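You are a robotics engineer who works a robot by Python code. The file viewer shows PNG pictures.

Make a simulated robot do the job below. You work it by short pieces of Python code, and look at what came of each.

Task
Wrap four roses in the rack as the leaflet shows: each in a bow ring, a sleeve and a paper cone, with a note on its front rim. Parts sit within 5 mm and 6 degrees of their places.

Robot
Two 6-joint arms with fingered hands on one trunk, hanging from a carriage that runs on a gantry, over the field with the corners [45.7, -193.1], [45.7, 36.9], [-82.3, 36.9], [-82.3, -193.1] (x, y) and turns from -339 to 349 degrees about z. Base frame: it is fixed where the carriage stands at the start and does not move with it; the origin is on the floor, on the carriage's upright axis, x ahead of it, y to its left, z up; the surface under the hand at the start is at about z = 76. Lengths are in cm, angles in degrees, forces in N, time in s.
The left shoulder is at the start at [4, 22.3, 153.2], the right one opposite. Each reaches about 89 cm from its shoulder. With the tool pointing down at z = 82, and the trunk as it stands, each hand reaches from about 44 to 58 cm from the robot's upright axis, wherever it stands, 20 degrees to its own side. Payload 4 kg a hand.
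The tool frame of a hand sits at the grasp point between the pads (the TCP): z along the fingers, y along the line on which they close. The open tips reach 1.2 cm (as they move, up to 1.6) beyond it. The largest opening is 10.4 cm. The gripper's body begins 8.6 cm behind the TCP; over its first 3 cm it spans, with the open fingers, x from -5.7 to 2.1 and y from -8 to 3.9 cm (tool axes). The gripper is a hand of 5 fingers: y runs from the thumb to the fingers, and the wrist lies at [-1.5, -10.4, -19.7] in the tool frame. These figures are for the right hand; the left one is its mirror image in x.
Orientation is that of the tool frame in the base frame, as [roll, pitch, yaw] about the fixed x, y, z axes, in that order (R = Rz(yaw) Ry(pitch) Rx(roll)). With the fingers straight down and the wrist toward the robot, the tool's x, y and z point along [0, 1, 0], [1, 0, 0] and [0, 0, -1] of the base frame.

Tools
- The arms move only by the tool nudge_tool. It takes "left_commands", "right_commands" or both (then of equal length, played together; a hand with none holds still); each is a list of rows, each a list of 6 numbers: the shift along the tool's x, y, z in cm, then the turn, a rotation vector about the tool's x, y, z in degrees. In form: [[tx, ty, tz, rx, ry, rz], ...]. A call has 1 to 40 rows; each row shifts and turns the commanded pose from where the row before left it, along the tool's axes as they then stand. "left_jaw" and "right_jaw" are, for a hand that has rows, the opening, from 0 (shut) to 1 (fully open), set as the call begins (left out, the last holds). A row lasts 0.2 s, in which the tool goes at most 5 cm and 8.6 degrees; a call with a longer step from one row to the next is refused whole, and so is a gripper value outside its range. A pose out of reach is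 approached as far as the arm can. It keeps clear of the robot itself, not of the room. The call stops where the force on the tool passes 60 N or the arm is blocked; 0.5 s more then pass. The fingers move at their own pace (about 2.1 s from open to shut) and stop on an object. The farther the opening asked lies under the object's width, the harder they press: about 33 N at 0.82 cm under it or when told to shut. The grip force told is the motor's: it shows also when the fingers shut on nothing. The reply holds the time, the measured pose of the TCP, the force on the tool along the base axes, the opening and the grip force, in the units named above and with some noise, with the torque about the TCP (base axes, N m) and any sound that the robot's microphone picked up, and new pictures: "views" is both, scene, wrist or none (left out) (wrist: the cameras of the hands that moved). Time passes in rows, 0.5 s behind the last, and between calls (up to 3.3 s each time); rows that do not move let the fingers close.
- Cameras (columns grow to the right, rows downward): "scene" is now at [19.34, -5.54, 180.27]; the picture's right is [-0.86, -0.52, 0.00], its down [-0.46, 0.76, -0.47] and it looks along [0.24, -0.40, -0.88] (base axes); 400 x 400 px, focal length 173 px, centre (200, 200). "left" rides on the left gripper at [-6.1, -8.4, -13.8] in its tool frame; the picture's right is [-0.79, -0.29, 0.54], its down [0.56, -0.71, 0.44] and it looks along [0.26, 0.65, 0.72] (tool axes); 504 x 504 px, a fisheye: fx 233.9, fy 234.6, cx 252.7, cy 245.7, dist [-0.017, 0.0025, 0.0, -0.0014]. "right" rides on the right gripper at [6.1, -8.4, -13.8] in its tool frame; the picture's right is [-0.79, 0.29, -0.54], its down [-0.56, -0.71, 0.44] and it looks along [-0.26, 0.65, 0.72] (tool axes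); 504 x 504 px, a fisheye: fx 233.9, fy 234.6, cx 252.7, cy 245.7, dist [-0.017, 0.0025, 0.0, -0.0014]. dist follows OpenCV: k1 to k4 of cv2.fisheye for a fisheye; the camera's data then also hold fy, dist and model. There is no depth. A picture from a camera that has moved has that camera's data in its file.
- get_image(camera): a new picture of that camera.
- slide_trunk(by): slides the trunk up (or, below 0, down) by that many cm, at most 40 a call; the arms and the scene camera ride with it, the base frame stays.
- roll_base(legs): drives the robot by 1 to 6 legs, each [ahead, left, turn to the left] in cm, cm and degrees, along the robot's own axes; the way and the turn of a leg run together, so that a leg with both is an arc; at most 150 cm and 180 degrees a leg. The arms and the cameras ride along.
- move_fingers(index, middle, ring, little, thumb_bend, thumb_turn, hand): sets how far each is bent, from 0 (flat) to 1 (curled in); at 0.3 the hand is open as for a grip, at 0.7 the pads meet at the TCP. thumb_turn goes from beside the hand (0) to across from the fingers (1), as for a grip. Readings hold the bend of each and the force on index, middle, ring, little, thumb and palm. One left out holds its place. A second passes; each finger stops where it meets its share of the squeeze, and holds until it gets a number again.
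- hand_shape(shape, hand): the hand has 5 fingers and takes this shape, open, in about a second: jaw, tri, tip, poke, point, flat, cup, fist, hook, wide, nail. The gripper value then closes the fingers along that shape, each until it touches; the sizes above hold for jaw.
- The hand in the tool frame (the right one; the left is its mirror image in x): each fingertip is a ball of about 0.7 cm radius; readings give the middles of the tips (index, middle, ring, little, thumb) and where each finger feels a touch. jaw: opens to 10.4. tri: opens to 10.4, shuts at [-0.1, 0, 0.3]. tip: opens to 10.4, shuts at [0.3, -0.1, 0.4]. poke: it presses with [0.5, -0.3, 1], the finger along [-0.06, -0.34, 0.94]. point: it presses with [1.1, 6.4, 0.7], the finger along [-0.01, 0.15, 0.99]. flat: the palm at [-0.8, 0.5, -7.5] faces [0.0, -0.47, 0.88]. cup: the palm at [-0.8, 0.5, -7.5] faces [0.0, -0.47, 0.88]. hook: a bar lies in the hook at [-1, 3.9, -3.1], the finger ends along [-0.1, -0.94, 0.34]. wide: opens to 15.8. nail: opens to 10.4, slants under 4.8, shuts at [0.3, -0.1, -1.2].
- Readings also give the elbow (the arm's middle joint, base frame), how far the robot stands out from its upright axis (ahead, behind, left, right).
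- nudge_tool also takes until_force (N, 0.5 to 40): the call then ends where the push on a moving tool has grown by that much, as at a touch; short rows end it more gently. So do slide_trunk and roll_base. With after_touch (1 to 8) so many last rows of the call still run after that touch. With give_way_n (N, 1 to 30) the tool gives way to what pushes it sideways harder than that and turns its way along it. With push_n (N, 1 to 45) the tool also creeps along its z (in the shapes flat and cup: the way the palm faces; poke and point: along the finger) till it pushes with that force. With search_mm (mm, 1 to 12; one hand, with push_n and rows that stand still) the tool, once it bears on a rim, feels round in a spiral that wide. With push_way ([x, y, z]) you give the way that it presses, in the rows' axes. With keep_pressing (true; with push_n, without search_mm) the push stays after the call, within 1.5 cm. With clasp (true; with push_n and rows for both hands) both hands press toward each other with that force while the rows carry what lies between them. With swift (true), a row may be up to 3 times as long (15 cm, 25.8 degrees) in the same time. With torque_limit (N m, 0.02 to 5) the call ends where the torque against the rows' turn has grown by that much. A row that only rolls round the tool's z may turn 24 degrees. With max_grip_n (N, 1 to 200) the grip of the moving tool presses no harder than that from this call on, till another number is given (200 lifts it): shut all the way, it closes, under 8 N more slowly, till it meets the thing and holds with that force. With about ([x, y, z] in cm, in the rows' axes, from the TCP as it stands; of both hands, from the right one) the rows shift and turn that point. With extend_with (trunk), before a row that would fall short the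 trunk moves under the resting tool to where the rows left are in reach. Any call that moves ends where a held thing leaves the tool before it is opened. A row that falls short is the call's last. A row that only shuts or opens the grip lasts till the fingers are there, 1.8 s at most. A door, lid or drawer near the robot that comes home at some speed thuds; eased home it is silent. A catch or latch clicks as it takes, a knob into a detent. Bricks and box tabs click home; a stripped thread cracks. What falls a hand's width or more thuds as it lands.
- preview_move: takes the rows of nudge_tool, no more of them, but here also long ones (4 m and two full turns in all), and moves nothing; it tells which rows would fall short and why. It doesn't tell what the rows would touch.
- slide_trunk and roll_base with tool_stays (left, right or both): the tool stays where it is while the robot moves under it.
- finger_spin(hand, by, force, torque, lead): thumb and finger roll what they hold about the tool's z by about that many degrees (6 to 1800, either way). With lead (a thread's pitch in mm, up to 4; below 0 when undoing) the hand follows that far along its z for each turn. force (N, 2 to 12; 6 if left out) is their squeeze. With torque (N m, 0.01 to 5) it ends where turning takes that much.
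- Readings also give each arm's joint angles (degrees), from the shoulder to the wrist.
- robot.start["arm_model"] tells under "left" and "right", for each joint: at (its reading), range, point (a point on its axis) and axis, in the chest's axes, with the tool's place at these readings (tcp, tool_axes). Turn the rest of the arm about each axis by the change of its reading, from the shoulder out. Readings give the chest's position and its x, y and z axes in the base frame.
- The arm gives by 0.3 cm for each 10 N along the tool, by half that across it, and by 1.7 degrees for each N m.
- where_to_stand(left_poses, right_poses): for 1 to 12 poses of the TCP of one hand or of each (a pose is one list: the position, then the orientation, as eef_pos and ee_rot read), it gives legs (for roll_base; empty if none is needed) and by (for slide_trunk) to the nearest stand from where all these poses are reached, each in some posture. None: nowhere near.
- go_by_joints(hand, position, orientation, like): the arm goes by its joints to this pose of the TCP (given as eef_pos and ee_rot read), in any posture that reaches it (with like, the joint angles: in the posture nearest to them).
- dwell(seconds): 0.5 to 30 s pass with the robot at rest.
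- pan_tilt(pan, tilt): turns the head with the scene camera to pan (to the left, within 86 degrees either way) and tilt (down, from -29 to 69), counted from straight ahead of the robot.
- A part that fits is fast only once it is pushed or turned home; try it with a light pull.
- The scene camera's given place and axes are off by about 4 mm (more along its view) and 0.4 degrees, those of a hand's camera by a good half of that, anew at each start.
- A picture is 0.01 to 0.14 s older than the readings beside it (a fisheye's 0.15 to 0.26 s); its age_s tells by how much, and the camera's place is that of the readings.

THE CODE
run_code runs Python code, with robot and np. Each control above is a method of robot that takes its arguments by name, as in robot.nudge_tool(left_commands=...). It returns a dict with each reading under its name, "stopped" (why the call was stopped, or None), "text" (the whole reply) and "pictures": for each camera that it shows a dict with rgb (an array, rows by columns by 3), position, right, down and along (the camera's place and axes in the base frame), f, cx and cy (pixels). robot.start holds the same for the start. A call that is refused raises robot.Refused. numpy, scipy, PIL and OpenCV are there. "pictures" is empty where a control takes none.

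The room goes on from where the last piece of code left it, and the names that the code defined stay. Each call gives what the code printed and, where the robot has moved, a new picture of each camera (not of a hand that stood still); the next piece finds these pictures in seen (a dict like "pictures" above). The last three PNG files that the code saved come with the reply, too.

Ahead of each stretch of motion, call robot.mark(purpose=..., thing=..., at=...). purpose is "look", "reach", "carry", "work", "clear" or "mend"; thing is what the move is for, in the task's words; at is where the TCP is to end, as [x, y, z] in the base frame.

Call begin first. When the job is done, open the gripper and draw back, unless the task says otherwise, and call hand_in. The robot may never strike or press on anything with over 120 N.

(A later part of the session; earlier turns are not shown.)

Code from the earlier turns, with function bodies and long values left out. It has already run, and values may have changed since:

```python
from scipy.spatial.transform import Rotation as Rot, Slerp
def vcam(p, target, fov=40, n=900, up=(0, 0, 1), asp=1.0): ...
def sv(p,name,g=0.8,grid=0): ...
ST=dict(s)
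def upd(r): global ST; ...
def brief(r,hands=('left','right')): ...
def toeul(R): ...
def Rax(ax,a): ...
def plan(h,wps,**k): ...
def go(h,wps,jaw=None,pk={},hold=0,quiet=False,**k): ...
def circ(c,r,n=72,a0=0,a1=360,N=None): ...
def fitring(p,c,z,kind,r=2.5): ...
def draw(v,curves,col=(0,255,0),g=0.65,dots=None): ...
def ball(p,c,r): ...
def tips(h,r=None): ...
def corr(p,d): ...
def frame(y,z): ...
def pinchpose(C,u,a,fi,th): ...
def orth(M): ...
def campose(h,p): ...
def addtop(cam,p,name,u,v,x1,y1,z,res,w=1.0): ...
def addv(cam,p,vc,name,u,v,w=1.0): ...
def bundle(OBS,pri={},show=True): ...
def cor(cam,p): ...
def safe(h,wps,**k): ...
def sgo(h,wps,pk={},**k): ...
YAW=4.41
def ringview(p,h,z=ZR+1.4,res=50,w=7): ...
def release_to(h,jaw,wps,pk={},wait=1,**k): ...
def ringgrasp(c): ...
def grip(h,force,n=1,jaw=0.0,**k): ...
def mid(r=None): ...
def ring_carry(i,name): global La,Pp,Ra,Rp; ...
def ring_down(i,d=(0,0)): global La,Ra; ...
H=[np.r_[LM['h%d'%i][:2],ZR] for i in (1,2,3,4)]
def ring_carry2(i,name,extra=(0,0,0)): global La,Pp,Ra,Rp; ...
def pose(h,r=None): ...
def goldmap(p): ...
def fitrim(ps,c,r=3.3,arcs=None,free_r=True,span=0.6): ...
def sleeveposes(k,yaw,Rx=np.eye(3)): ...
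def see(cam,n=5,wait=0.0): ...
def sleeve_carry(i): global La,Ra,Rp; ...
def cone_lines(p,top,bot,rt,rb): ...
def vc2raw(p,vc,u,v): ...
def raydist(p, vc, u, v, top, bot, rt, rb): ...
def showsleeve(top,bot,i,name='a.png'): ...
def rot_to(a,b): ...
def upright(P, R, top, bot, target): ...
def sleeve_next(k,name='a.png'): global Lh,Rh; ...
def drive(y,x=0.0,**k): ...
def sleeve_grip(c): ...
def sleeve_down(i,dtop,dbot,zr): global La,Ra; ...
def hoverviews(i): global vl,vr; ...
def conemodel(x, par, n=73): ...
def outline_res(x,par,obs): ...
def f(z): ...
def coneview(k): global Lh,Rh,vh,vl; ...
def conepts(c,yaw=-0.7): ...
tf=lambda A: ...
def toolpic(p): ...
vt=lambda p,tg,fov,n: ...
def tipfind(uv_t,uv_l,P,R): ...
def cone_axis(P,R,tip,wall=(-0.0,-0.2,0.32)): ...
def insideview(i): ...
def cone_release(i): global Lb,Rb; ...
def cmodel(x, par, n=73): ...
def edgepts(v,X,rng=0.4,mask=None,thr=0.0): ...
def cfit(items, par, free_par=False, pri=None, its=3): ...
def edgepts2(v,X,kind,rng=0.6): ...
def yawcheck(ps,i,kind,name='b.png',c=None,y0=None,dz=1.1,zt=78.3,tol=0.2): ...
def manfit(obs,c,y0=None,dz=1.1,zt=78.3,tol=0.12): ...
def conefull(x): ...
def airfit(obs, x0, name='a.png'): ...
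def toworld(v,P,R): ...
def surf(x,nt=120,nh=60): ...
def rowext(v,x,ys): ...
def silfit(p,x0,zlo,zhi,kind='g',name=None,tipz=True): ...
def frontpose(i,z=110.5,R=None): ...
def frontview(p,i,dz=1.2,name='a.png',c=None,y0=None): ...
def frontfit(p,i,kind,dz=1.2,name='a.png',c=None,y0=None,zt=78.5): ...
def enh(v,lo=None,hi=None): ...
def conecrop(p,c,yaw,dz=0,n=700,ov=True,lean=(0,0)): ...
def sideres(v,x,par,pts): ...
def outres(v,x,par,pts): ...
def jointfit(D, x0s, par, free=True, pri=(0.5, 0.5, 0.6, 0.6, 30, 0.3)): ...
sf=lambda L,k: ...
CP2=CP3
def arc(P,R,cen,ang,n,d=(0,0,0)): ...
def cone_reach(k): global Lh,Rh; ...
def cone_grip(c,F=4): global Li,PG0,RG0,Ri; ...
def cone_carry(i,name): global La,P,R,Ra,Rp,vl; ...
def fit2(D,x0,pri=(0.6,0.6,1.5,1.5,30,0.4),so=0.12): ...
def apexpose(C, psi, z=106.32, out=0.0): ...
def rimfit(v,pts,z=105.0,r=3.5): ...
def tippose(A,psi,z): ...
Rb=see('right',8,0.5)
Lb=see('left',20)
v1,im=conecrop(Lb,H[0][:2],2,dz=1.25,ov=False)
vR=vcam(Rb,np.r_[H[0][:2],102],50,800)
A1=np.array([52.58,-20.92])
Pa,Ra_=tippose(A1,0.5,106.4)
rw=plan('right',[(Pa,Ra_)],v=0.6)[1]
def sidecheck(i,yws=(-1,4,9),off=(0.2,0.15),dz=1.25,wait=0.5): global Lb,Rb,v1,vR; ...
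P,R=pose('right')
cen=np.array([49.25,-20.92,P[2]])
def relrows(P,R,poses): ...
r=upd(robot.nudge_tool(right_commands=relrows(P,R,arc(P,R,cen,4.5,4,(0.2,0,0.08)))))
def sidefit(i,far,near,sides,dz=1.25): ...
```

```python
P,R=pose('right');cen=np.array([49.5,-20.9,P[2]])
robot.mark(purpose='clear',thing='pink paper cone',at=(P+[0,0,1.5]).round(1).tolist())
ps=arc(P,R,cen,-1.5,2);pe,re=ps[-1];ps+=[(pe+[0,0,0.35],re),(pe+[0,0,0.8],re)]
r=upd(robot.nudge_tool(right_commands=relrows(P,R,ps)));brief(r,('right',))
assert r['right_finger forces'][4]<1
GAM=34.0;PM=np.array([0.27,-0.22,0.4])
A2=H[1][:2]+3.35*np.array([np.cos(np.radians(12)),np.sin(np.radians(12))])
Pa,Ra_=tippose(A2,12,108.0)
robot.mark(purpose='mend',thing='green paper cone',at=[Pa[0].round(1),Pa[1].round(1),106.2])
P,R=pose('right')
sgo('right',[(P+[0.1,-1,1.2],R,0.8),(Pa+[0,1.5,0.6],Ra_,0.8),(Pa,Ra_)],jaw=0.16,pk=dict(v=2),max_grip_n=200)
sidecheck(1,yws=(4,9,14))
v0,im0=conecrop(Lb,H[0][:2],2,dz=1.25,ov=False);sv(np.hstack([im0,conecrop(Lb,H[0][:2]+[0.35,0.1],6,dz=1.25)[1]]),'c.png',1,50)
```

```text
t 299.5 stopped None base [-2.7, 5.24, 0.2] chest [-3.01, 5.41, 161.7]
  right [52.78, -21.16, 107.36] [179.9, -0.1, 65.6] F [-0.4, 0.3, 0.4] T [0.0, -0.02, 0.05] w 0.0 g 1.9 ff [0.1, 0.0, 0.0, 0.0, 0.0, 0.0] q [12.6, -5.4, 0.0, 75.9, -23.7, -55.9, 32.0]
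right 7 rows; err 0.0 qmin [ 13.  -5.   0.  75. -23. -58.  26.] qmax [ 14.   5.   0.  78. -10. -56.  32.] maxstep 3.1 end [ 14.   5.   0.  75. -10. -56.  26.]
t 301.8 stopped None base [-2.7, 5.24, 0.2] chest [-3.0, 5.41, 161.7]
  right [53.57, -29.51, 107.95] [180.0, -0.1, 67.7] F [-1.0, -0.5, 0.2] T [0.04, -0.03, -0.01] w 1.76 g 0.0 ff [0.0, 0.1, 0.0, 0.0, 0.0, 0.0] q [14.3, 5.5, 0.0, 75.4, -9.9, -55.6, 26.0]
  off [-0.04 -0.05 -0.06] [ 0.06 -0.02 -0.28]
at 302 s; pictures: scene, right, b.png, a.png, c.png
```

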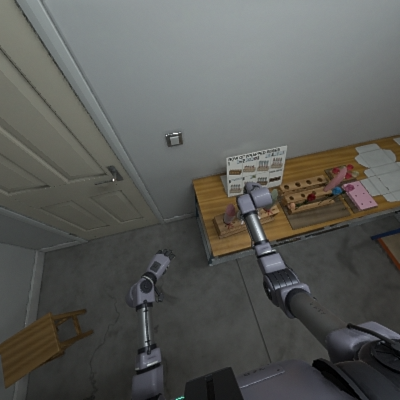

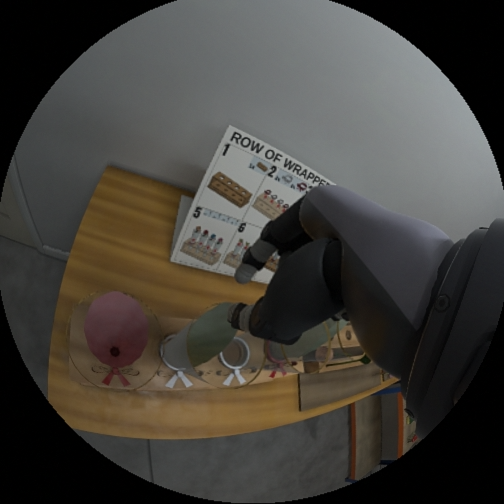

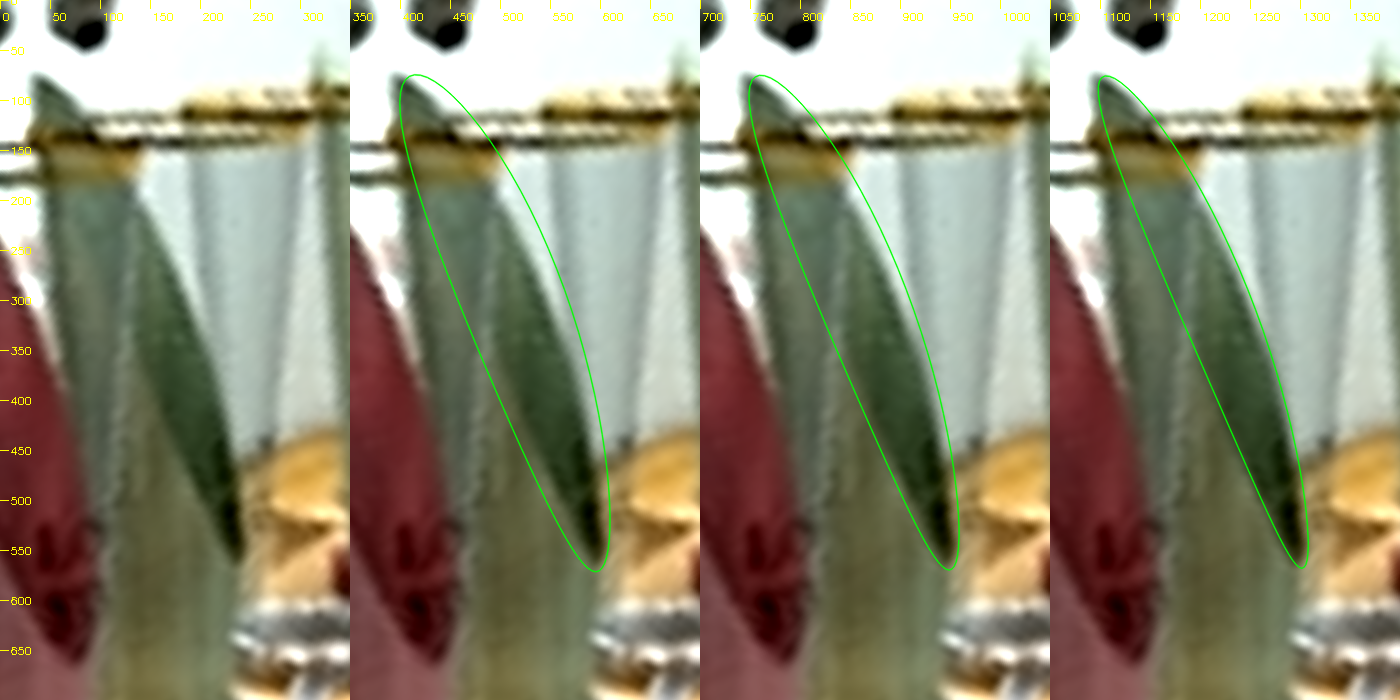

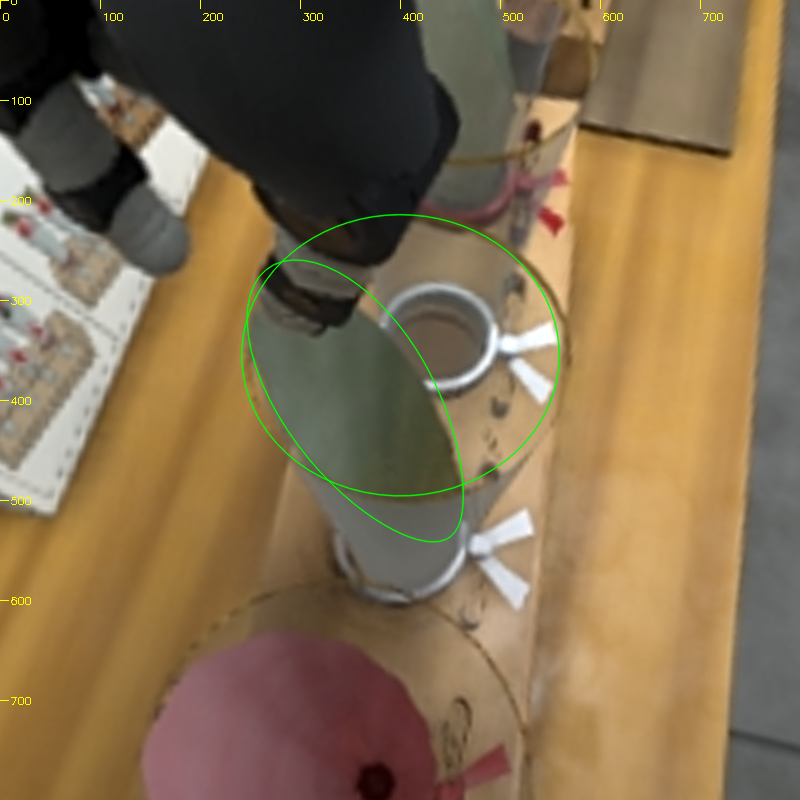

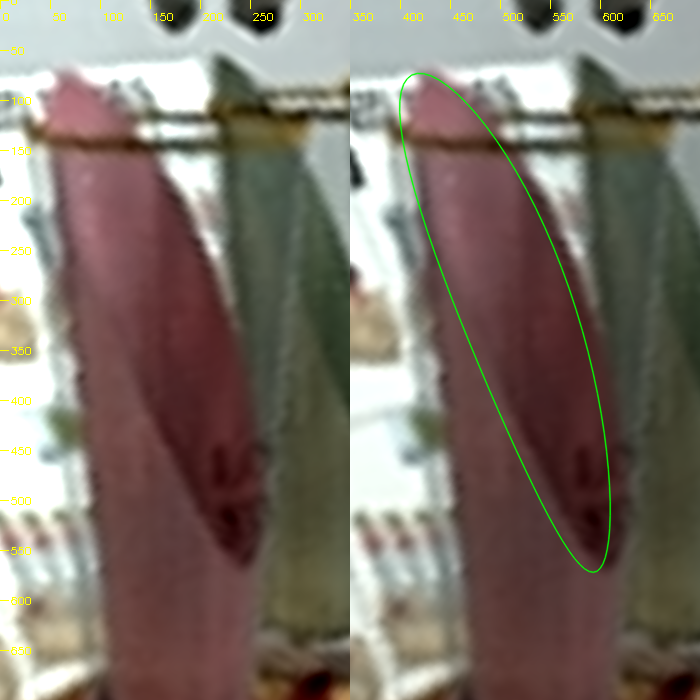

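```python
x=sidefit(1,[(60,90),(95,135),(140,205),(175,270),(205,345),(228,420),(241,500)],[(135,335),(160,405),(185,465),(212,525),(236,560)],[(33,100),(42,220),(55,330),(243,570),(237,610)])
Rb2=see('right',20);print(Rb2['position'])
vT=vcam(Rb2,np.r_[H[0][:2],100],36,900)
sv(np.hstack([draw(enh(vT),[],g=1),draw(enh(vT),[cmodel([H[0][0]-0.25,H[0][1],-0.6,0,4.4,1.25],CP2)],g=1)[:,200:700]]),'b.png',1,100)
```

```text
[ 50.6  -29.7    0.41   0.15  15.77   1.29] sd yaw 1.09
par [ 2.71  0.09 98.66  6.27  0.03] rms 0.67
[ 48.14 -21.03 121.83]
at 302 s; pictures: a.png, b.png
```

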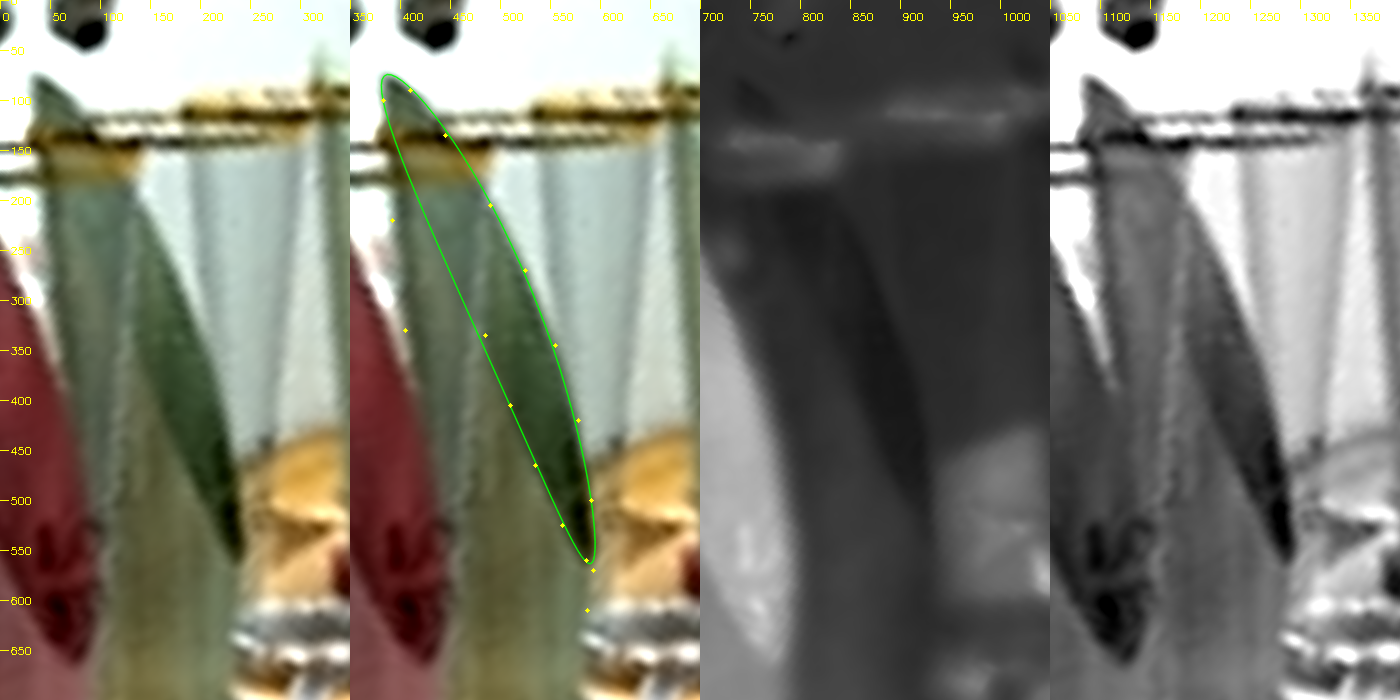

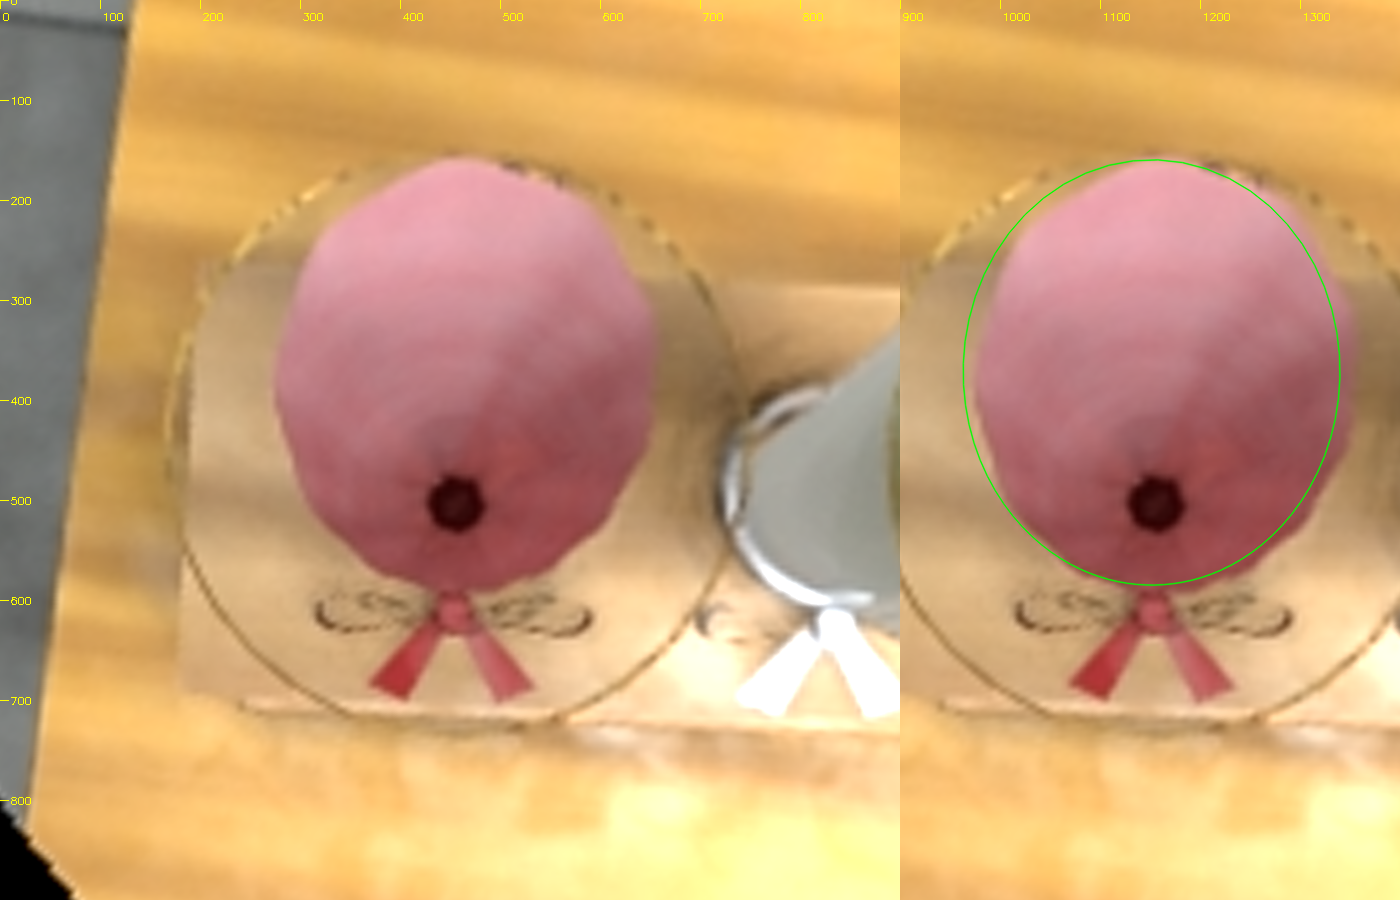

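```python
A2=np.array([53.48,-28.95]);Pa,Ra_=tippose(A2,14,106.17)
go('right',[(Pa,Ra_)],pk=dict(v=0.6))
r=grip('right',2.0,n=4);print(r['right_fingertips'])
sidecheck(1,yws=(4,9,14))
```

```text
t 303.0 stopped None base [-2.7, 5.24, 0.2] chest [-3.0, 5.41, 161.7]
  right [53.63, -29.22, 106.31] [180.0, 0.1, 70.0] F [-0.3, -0.2, 1.0] T [-0.03, 0.03, 0.01] w 1.76 g 0.0 ff [0.0, 0.0, 0.0, 0.1, 0.1, 0.1] q [14.5, 5.5, 0.0, 72.1, -8.9, -52.1, 24.0]
  off [0.01 0.03 0.12] [-0.08  0.03 -0.06]
t 304.7 stopped None base [-2.7, 5.24, 0.2] chest [-3.0, 5.41, 161.7]
  right [53.63, -29.22, 106.27] [180.0, 0.1, 70.0] F [-0.1, -0.5, 0.6] T [0.01, -0.02, -0.02] w 0.02 g 1.8 ff [1.6, 0.0, 0.0, 0.0, 1.5, 0.0] q [14.5, 5.5, 0.0, 72.0, -8.9, -52.0, 24.0]
   left_mean force [0.02, -0.12, 0.03]
   right_mean force [-0.24, -0.03, 0.06]
   right_touch [[0.33, -0.15, 0.38], None, None, None, [0.32, -0.22, 0.35]]
[[0.61, 0.44, 0.43], [-1.06, -0.3, -5.11], [-2.65, -0.72, -5.91], [-4.17, -0.9, -6.39], [-0.02, -0.77, 0.31]]
at 305 s; pictures: scene, right, b.png, a.png
```

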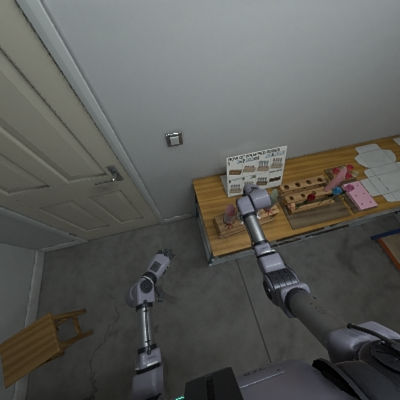

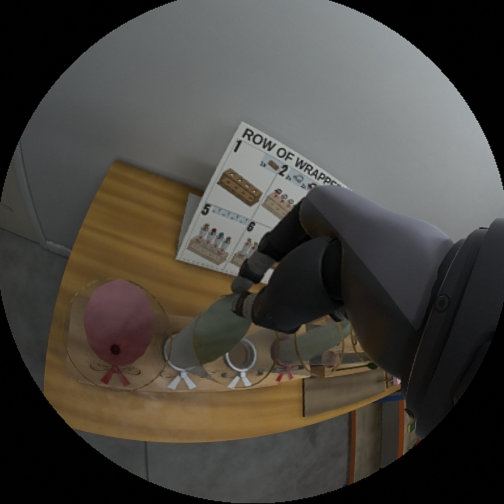

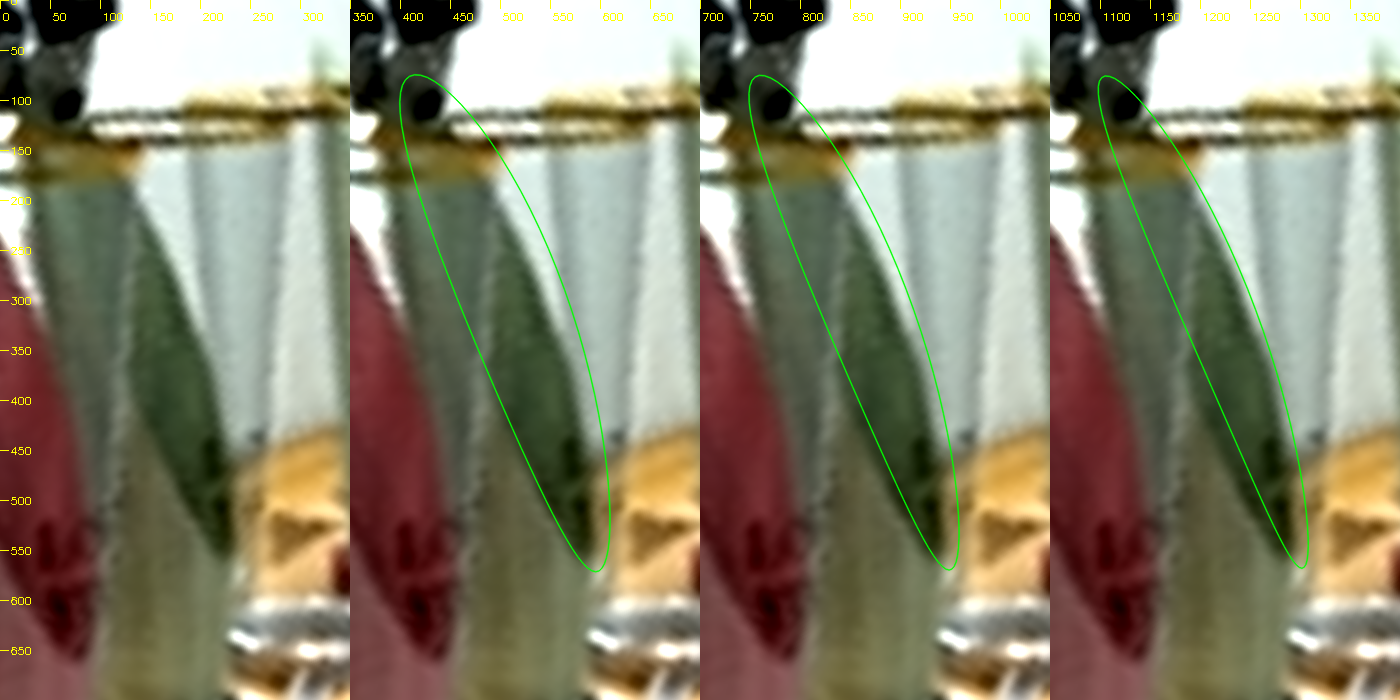

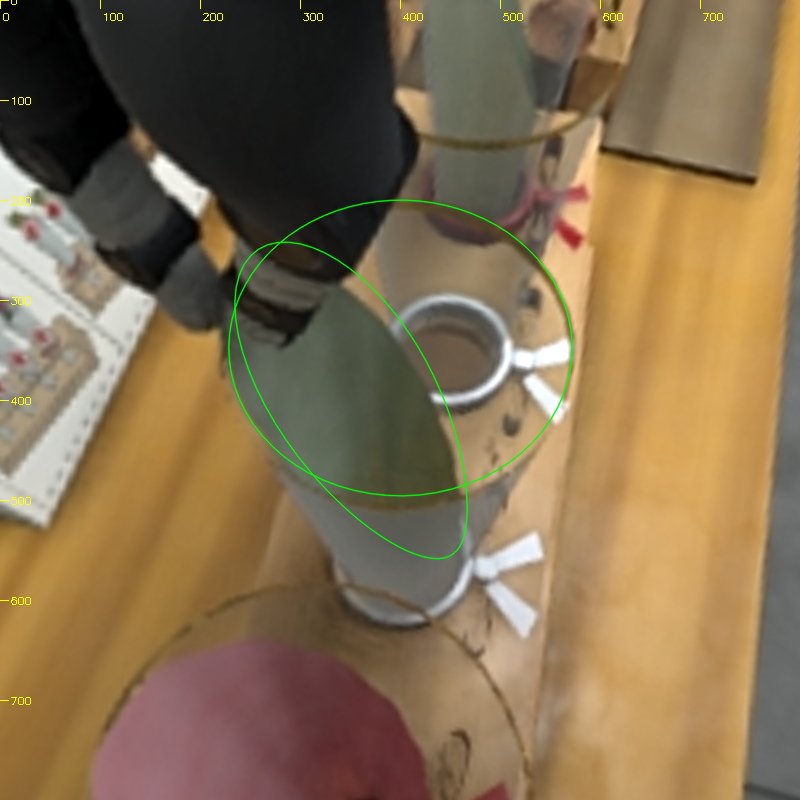

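```python
x=sidefit(1,[(100,140),(137,205),(170,270),(198,340),(217,410),(231,500)],[(128,385),(150,445),(178,500),(205,545),(222,560)],[(20,135),(32,230),(45,320),(232,560),(228,610)])
print(rimfit(vR,[(222,360),(232,410),(270,462),(330,497),(400,506),(470,493),(530,455),(563,400),(570,340),(550,280),(510,235)]),H[1])
```

```text
[ 50.94 -29.67   0.64   0.36   9.57   1.28] sd yaw 1.13
par [ 2.71  0.09 98.66  6.27  0.03] rms 0.55
(array([ 50.29, -29.66,   3.6 ]), np.float64(0.027356255222857367)) [ 50.26 -29.82  87.98]
at 305 s; pictures: a.png
```

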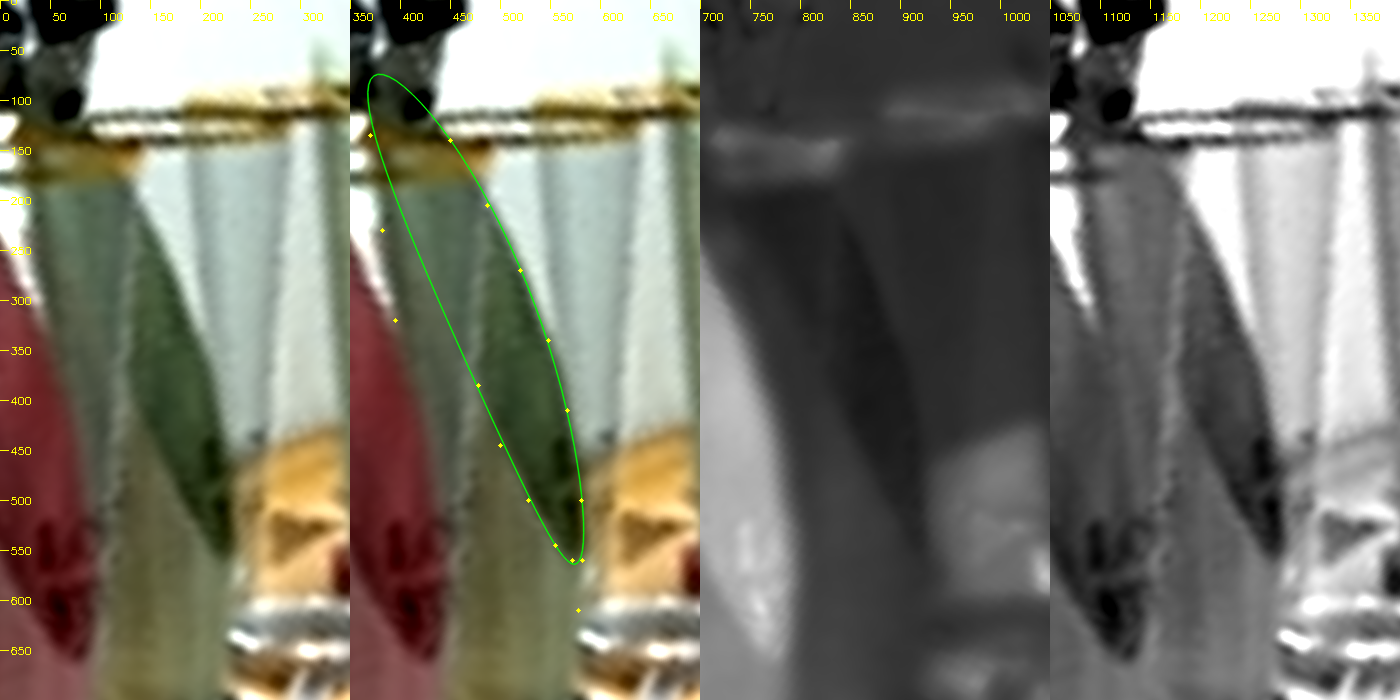

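```python
GAM=28.0;PM=np.array([0.32,-0.18,0.38])
P,R=pose('right');A=P+R@PM;print(A,toeul(R))
At=np.r_[H[1][:2]+[-0.1,0]+3.35*np.array([np.cos(np.radians(YAW)),np.sin(np.radians(YAW))]),A[2]]
robot.mark(purpose='work',thing='green paper cone',at=(P+At-A).round(1).tolist())
ps=[]
for t in (0.35,0.7,0.92,1.0):
    Rr=Rax('z',-3.4*t)@R;ps.append((A+(At-A)*t-Rr@PM,Rr))
r=upd(robot.nudge_tool(right_commands=relrows(P,R,ps)));brief(r,('right',));print(r['right_fingertips'])
robot.mark(purpose='clear',thing='green paper cone',at=(ps[-1][0]+[0,0,2]).round(1).tolist())
r=upd(robot.nudge_tool(right_commands=[[0]*6]*2+[[0,0,-0.5,0,0,0],[0,0,-1.0,0,0,0],[0,0,-0.6,0,0,0]],right_jaw=0.16,max_grip_n=200));brief(r,('right',))
sidecheck(1,yws=(0,4,9))
```

```text
[ 53.54 -28.89 105.88] [179.99   0.08  69.94]
t 305.7 stopped None base [-2.7, 5.24, 0.2] chest [-3.0, 5.41, 161.7]
  right [53.52, -29.83, 106.13] [179.9, 0.0, 66.9] F [0.3, 0.5, 0.4] T [-0.02, 0.02, 0.03] w 0.02 g 2.5 ff [1.5, 0.0, 0.0, 0.0, 1.5, 0.0] q [14.6, 5.7, 0.0, 71.5, -10.8, -52.3, 27.8]
   right_touch [[0.32, -0.11, 0.46], None, None, None, [0.28, -0.2, 0.3]]
[[0.61, 0.44, 0.43], [-1.06, -0.3, -5.11], [-2.65, -0.72, -5.91], [-4.17, -0.9, -6.39], [-0.01, -0.8, 0.24]]
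t 308.1 stopped None base [-2.7, 5.24, 0.2] chest [-3.0, 5.41, 161.7]
  right [53.49, -29.82, 108.3] [179.9, 0.0, 66.9] F [1.1, 0.0, 1.0] T [0.0, -0.03, 0.02] w 1.7 g 0.0 ff [0.0, 0.1, 0.1, 0.0, 0.1, 0.0] q [14.2, 5.9, 0.0, 75.9, -10.1, -56.4, 26.8]
at 308 s; pictures: scene, right, b.png, a.png
```

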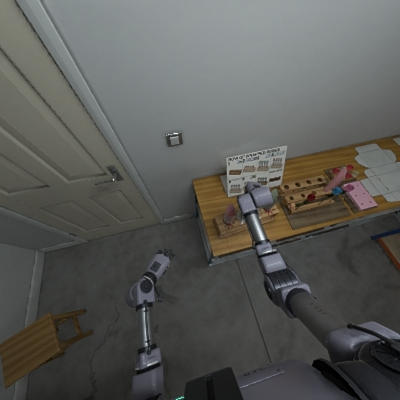

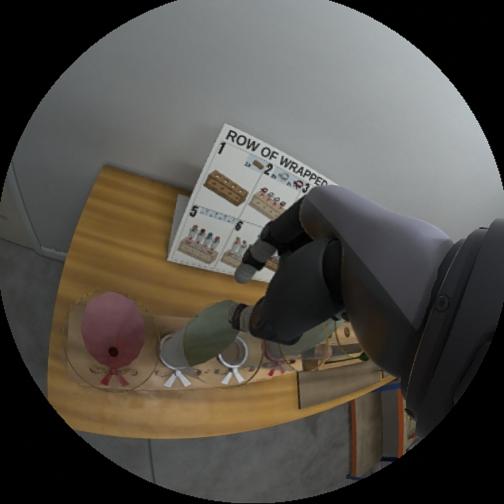

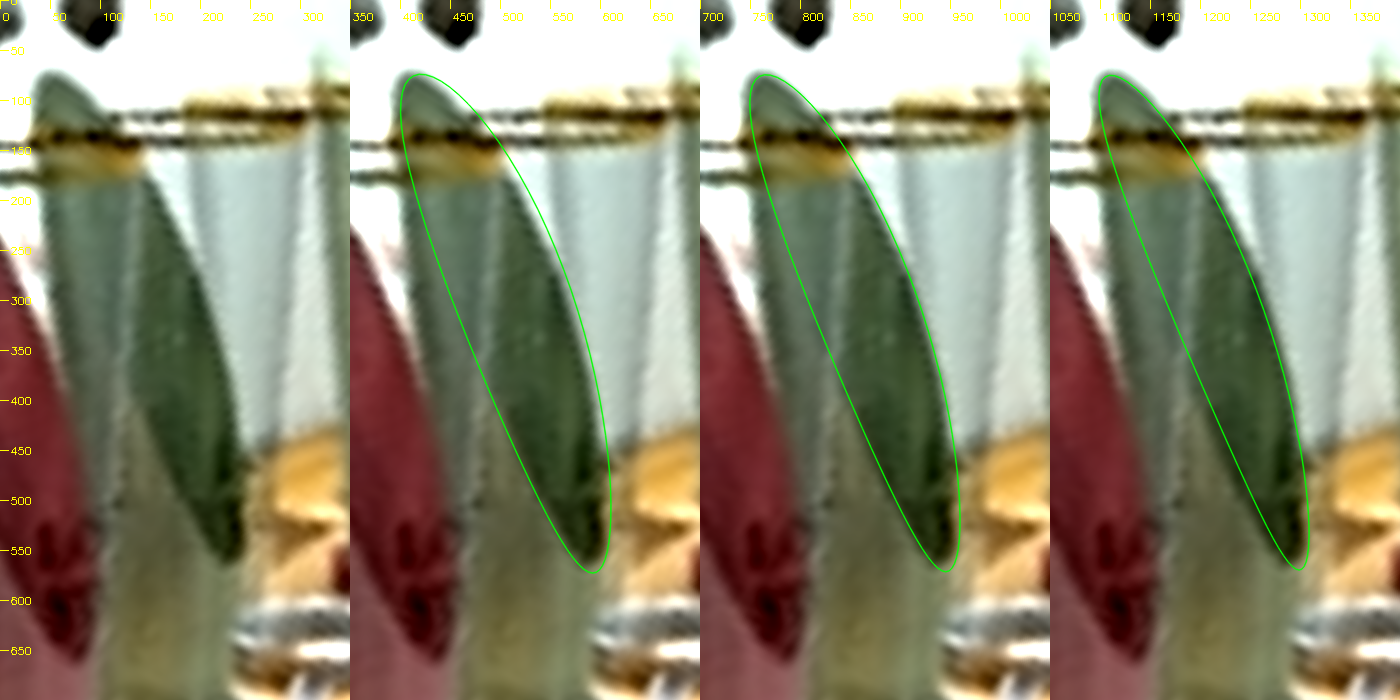

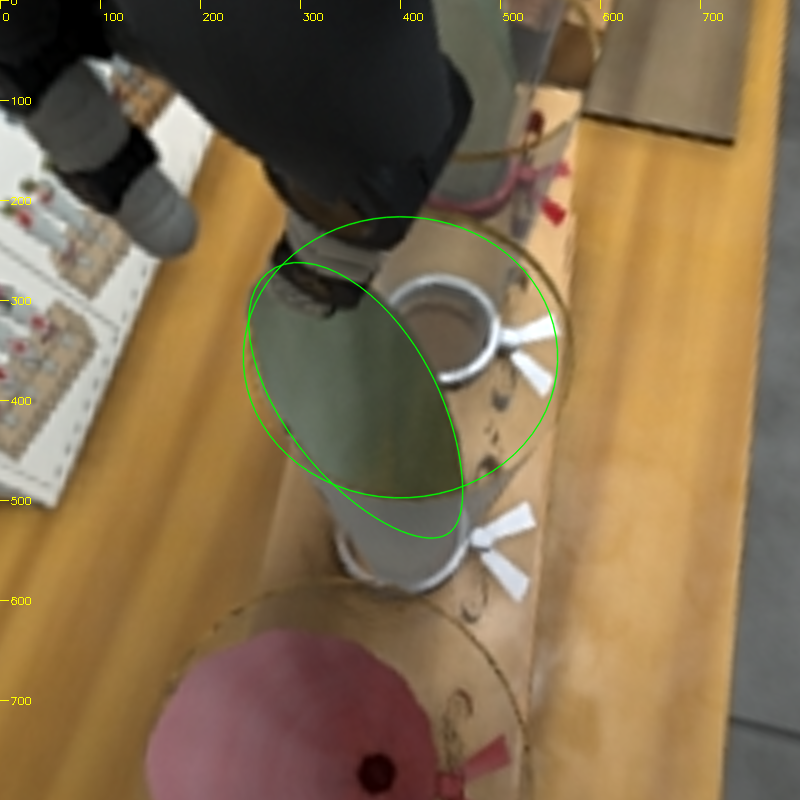

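```python
x=sidefit(1,[(85,90),(120,135),(155,185),(190,255),(217,325),(235,400),(243,490)],[(128,390),(150,440),(178,495),(205,545),(226,563)],[(36,110),(42,220),(55,330),(240,560),(235,610)])
uv=lambda a:np.array([np.cos(np.radians(a)),np.sin(np.radians(a))])
A4=H[3][:2]+[-0.1,-0.05]+3.35*uv(14);Pa,Ra_=tippose(A4,12,108.0)
robot.mark(purpose='mend',thing='green paper cone',at=[Pa[0].round(1),Pa[1].round(1),106.2])
P,R=pose('right');bx,by,hd=ST['robot x, y, heading']
drive(by+(Pa[1]-P[1]),x=-3+1.0)
sgo('right',[(Pa,Ra_)],pk=dict(v=1))
sidecheck(3,yws=(4,9,14))
```

```text
[ 50.75 -29.87   0.21   0.04   2.26   1.29] sd yaw 1.08
par [ 2.71  0.09 98.66  6.27  0.03] rms 0.52
drive [-2.06, -12.14, 0.3] None 309.8
right 3 rows; err 0.0 qmin [ 14.   6.   0.  75.  -8. -56.  18.] qmax [ 15.   7.   0.  76.  -3. -55.  24.] maxstep 4.3 end [ 15.   7.   0.  75.  -3. -55.  18.]
t 311.5 stopped None base [-2.28, -11.9, 0.4] chest [-2.17, -12.0, 161.63]
  right [54.86, -47.23, 107.92] [180.0, 0.1, 74.0] F [-0.2, 0.7, 0.5] T [0.0, 0.04, -0.02] w 1.7 g 0.0 ff [0.0, 0.0, 0.0, 0.1, 0.1, 0.0] q [15.0, 7.1, 0.0, 74.9, -3.9, -54.4, 18.0]
  off [-0.01  0.15 -0.09] [-0.1   0.06 -0.05]
at 311 s; pictures: scene, right, left, b.png, a.png
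```

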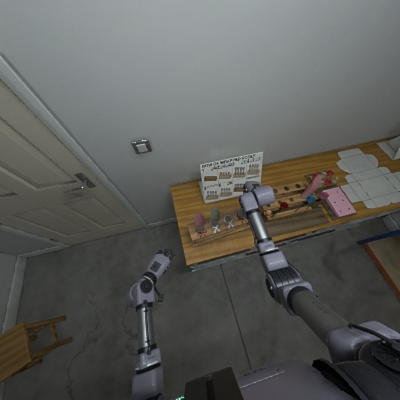

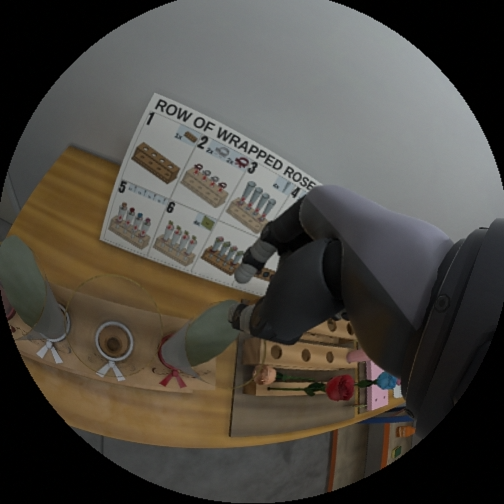

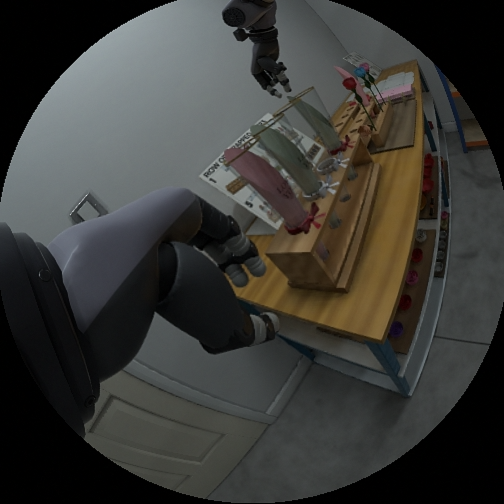

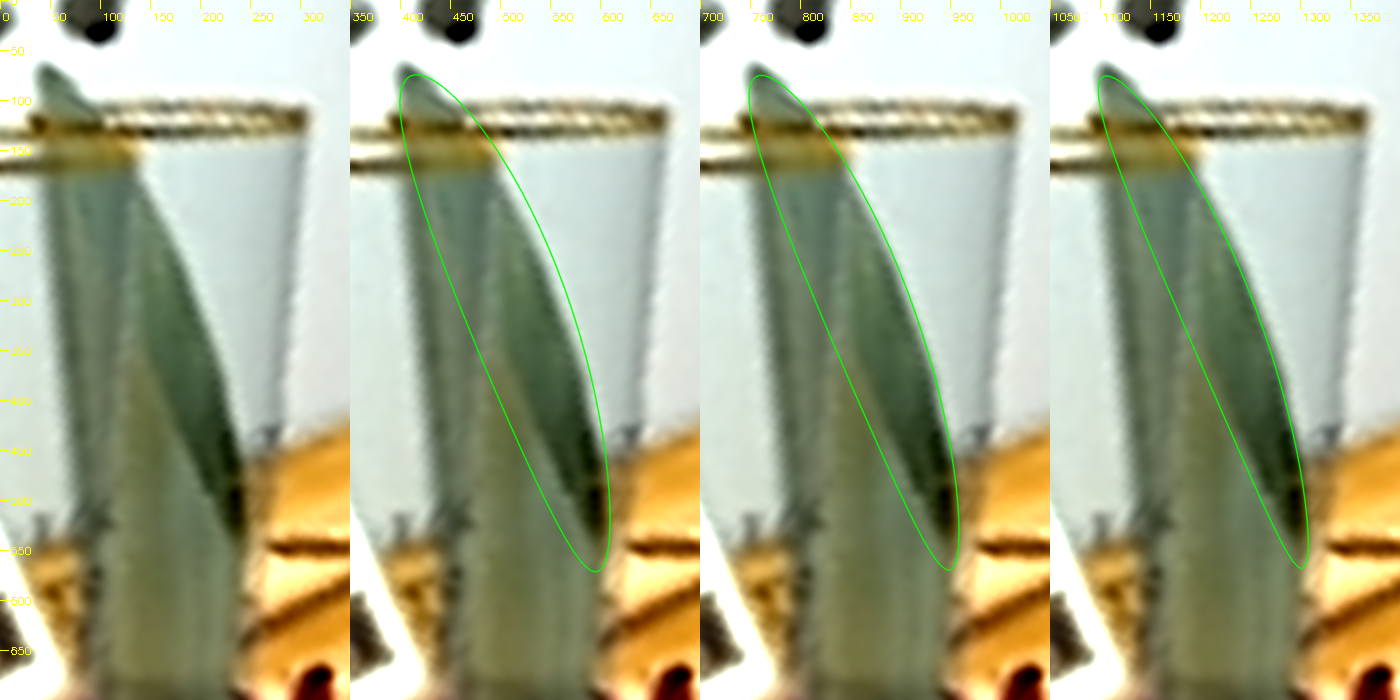

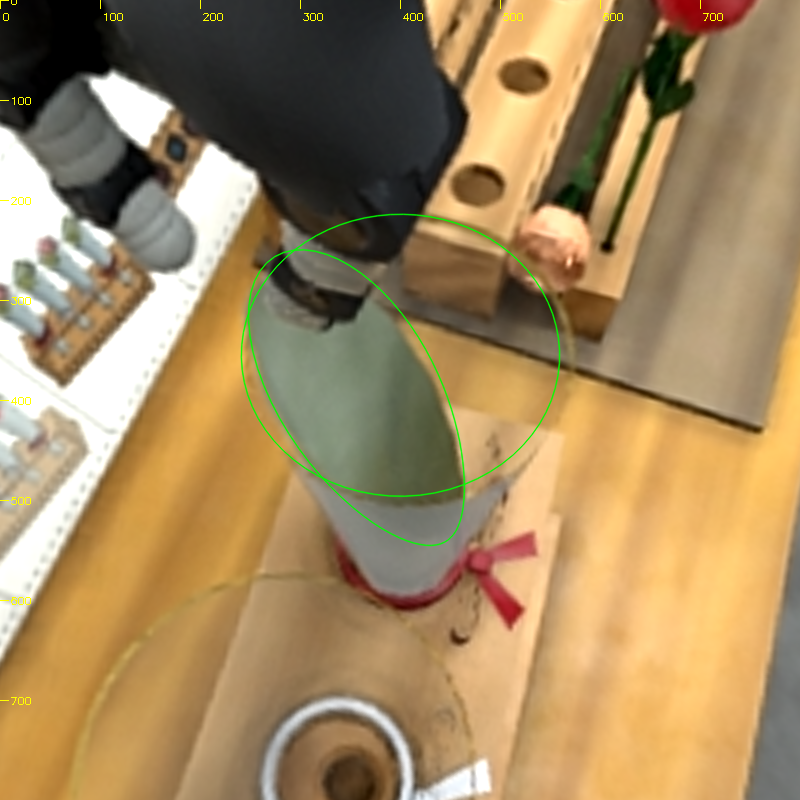

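```python
A4=H[3][:2]+[3.17,0.72];Pa,Ra_=tippose(A4,12,106.17)
go('right',[(Pa,Ra_)],pk=dict(v=0.6))
r=grip('right',2.0,n=4);print(r['right_fingertips'])
assert r['right_finger forces'][4]>0.8
def turn_to(i,psi,off=(-0.1,0.05),n=5):
    P,R=pose('right');A=P+R@PM;d=psi-GAM-(toeul(R)[2]-90)
    At=np.r_[H[i][:2]+off+3.35*uv(psi),A[2]];print('from',A,'to',At,'turn',d)
    ps=[]
    for t in np.sin(np.linspace(0,np.pi/2,n+1)[1:]):
        Rr=Rax('z',d*t)@R;ps.append((A+(At-A)*t-Rr@PM,Rr))
    r=upd(robot.nudge_tool(right_commands=relrows(P,R,ps)));brief(r,('right',));print(r['right_fingertips'])
robot.mark(purpose='work',thing='green paper cone',at=[54.9,-47.8,106.2])
turn_to(3,5.2)
sidecheck(3,yws=(0,4,9))
```

```text
t 312.7 stopped None base [-2.28, -11.9, 0.4] chest [-2.17, -12.0, 161.63]
  right [54.95, -47.57, 106.13] [-179.9, 0.1, 74.0] F [-0.6, -0.7, 0.6] T [-0.02, -0.02, -0.06] w 1.7 g 0.0 ff [0.0, 0.0, 0.0, 0.0, 0.0, 0.1] q [15.4, 7.1, 0.0, 71.0, -4.1, -51.0, 18.2]
  off [ 0.08 -0.1  -0.05] [-0.07  0.14 -0.03]
t 314.3 stopped None base [-2.28, -11.9, 0.4] chest [-2.17, -12.0, 161.63]
  right [54.95, -47.57, 106.15] [180.0, 0.1, 74.0] F [0.1, -0.5, -0.1] T [0.0, 0.04, 0.01] w 0.0 g 2.4 ff [2.4, 0.0, 0.1, 0.0, 2.3, 0.1] q [15.4, 7.1, 0.0, 71.0, -4.1, -51.0, 18.2]
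   left_mean force [0.1, -0.2, -0.02]
   right_mean force [-0.16, -0.08, -0.03]
   right_touch [[0.28, -0.1, 0.37], None, None, None, [0.23, -0.21, 0.41]]
[[0.63, 0.42, 0.59], [-0.96, -0.36, -4.97], [-2.64, -0.72, -5.84], [-4.19, -1.02, -6.54], [-0.03, -0.66, 0.38]]
from [ 54.89 -47.15 105.76] to [ 54.87 -47.41 105.76] turn -6.772157281799938
t 315.6 stopped None base [-2.28, -11.9, 0.4] chest [-2.17, -11.99, 161.63]
  right [54.82, -47.68, 106.25] [-180.0, -0.2, 67.4] F [0.3, -1.0, 0.5] T [-0.01, -0.02, 0.02] w 0.0 g 2.3 ff [2.4, 0.0, 0.0, 0.0, 2.3, 0.1] q [15.6, 6.1, 0.0, 70.0, -9.6, -51.6, 26.9]
   right_touch [[0.33, -0.07, 0.4], None, None, None, [0.34, -0.23, 0.46]]
[[0.63, 0.42, 0.59], [-0.96, -0.36, -4.97], [-2.64, -0.72, -5.84], [-4.19, -1.02, -6.54], [-0.03, -0.66, 0.38]]
at 316 s; pictures: scene, right, b.png, a.png
```

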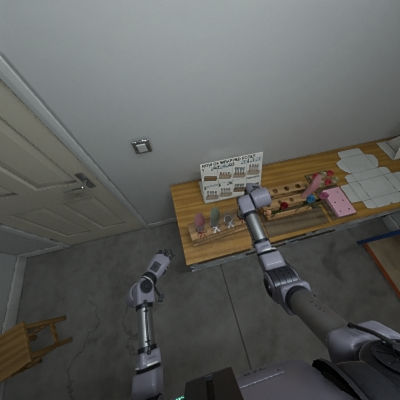

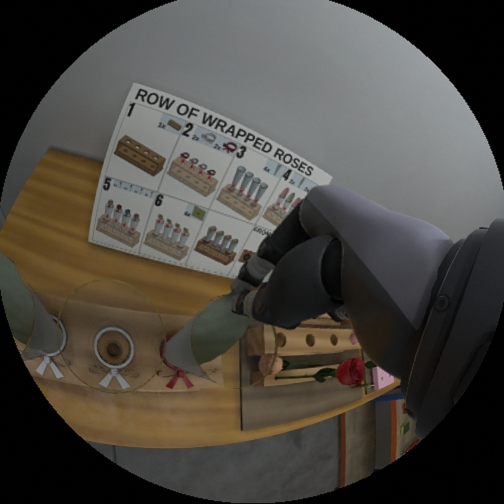

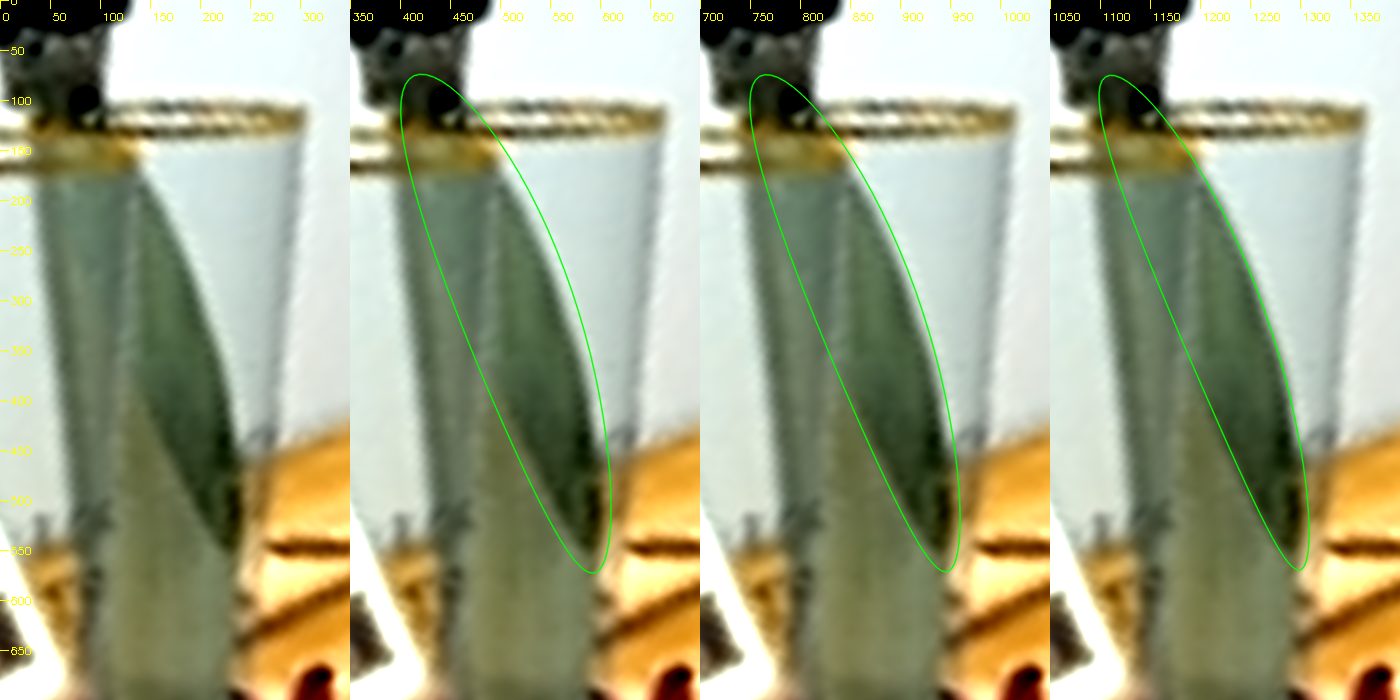

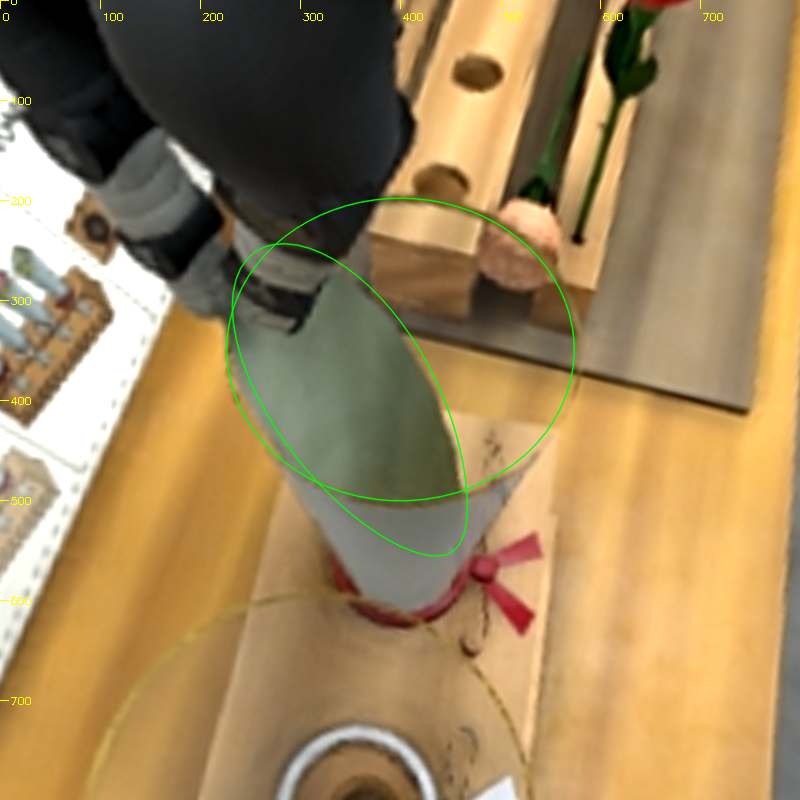

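```python
P,R=pose('right')
robot.mark(purpose='clear',thing='green paper cone',at=(P+[0,0,2.2]).round(1).tolist())
r=upd(robot.nudge_tool(right_commands=[[0]*6]*2+[[0,0,-0.5,0,0,0],[0,0,-1.1,0,0,0],[0,0,-0.7,0,0,0]],right_jaw=0.2,max_grip_n=200));brief(r,('right',))
sidecheck(3,yws=(0,4,9));L4b=Lb
c=[conecrop(Lb,H[i][:2],4,dz=1.25,ov=False)[1] for i in (0,1)]+[conecrop(Lb,H[i][:2]+[0.2,0.15],4.4,dz=1.25)[1] for i in (0,1)]
sv(np.hstack(c),'c.png',1,50)
```

```text
t 318.4 stopped None base [-2.28, -11.9, 0.4] chest [-2.17, -12.0, 161.63]
  right [54.92, -47.64, 108.46] [-180.0, -0.2, 67.4] F [1.0, -0.5, -0.1] T [0.01, -0.03, -0.05] w 1.68 g 0.1 ff [0.0, 0.0, 0.1, 0.0, 0.0, 0.1] q [15.2, 6.4, 0.0, 75.0, -8.8, -56.0, 26.0]
at 318 s; pictures: scene, right, b.png, a.png, c.png
```

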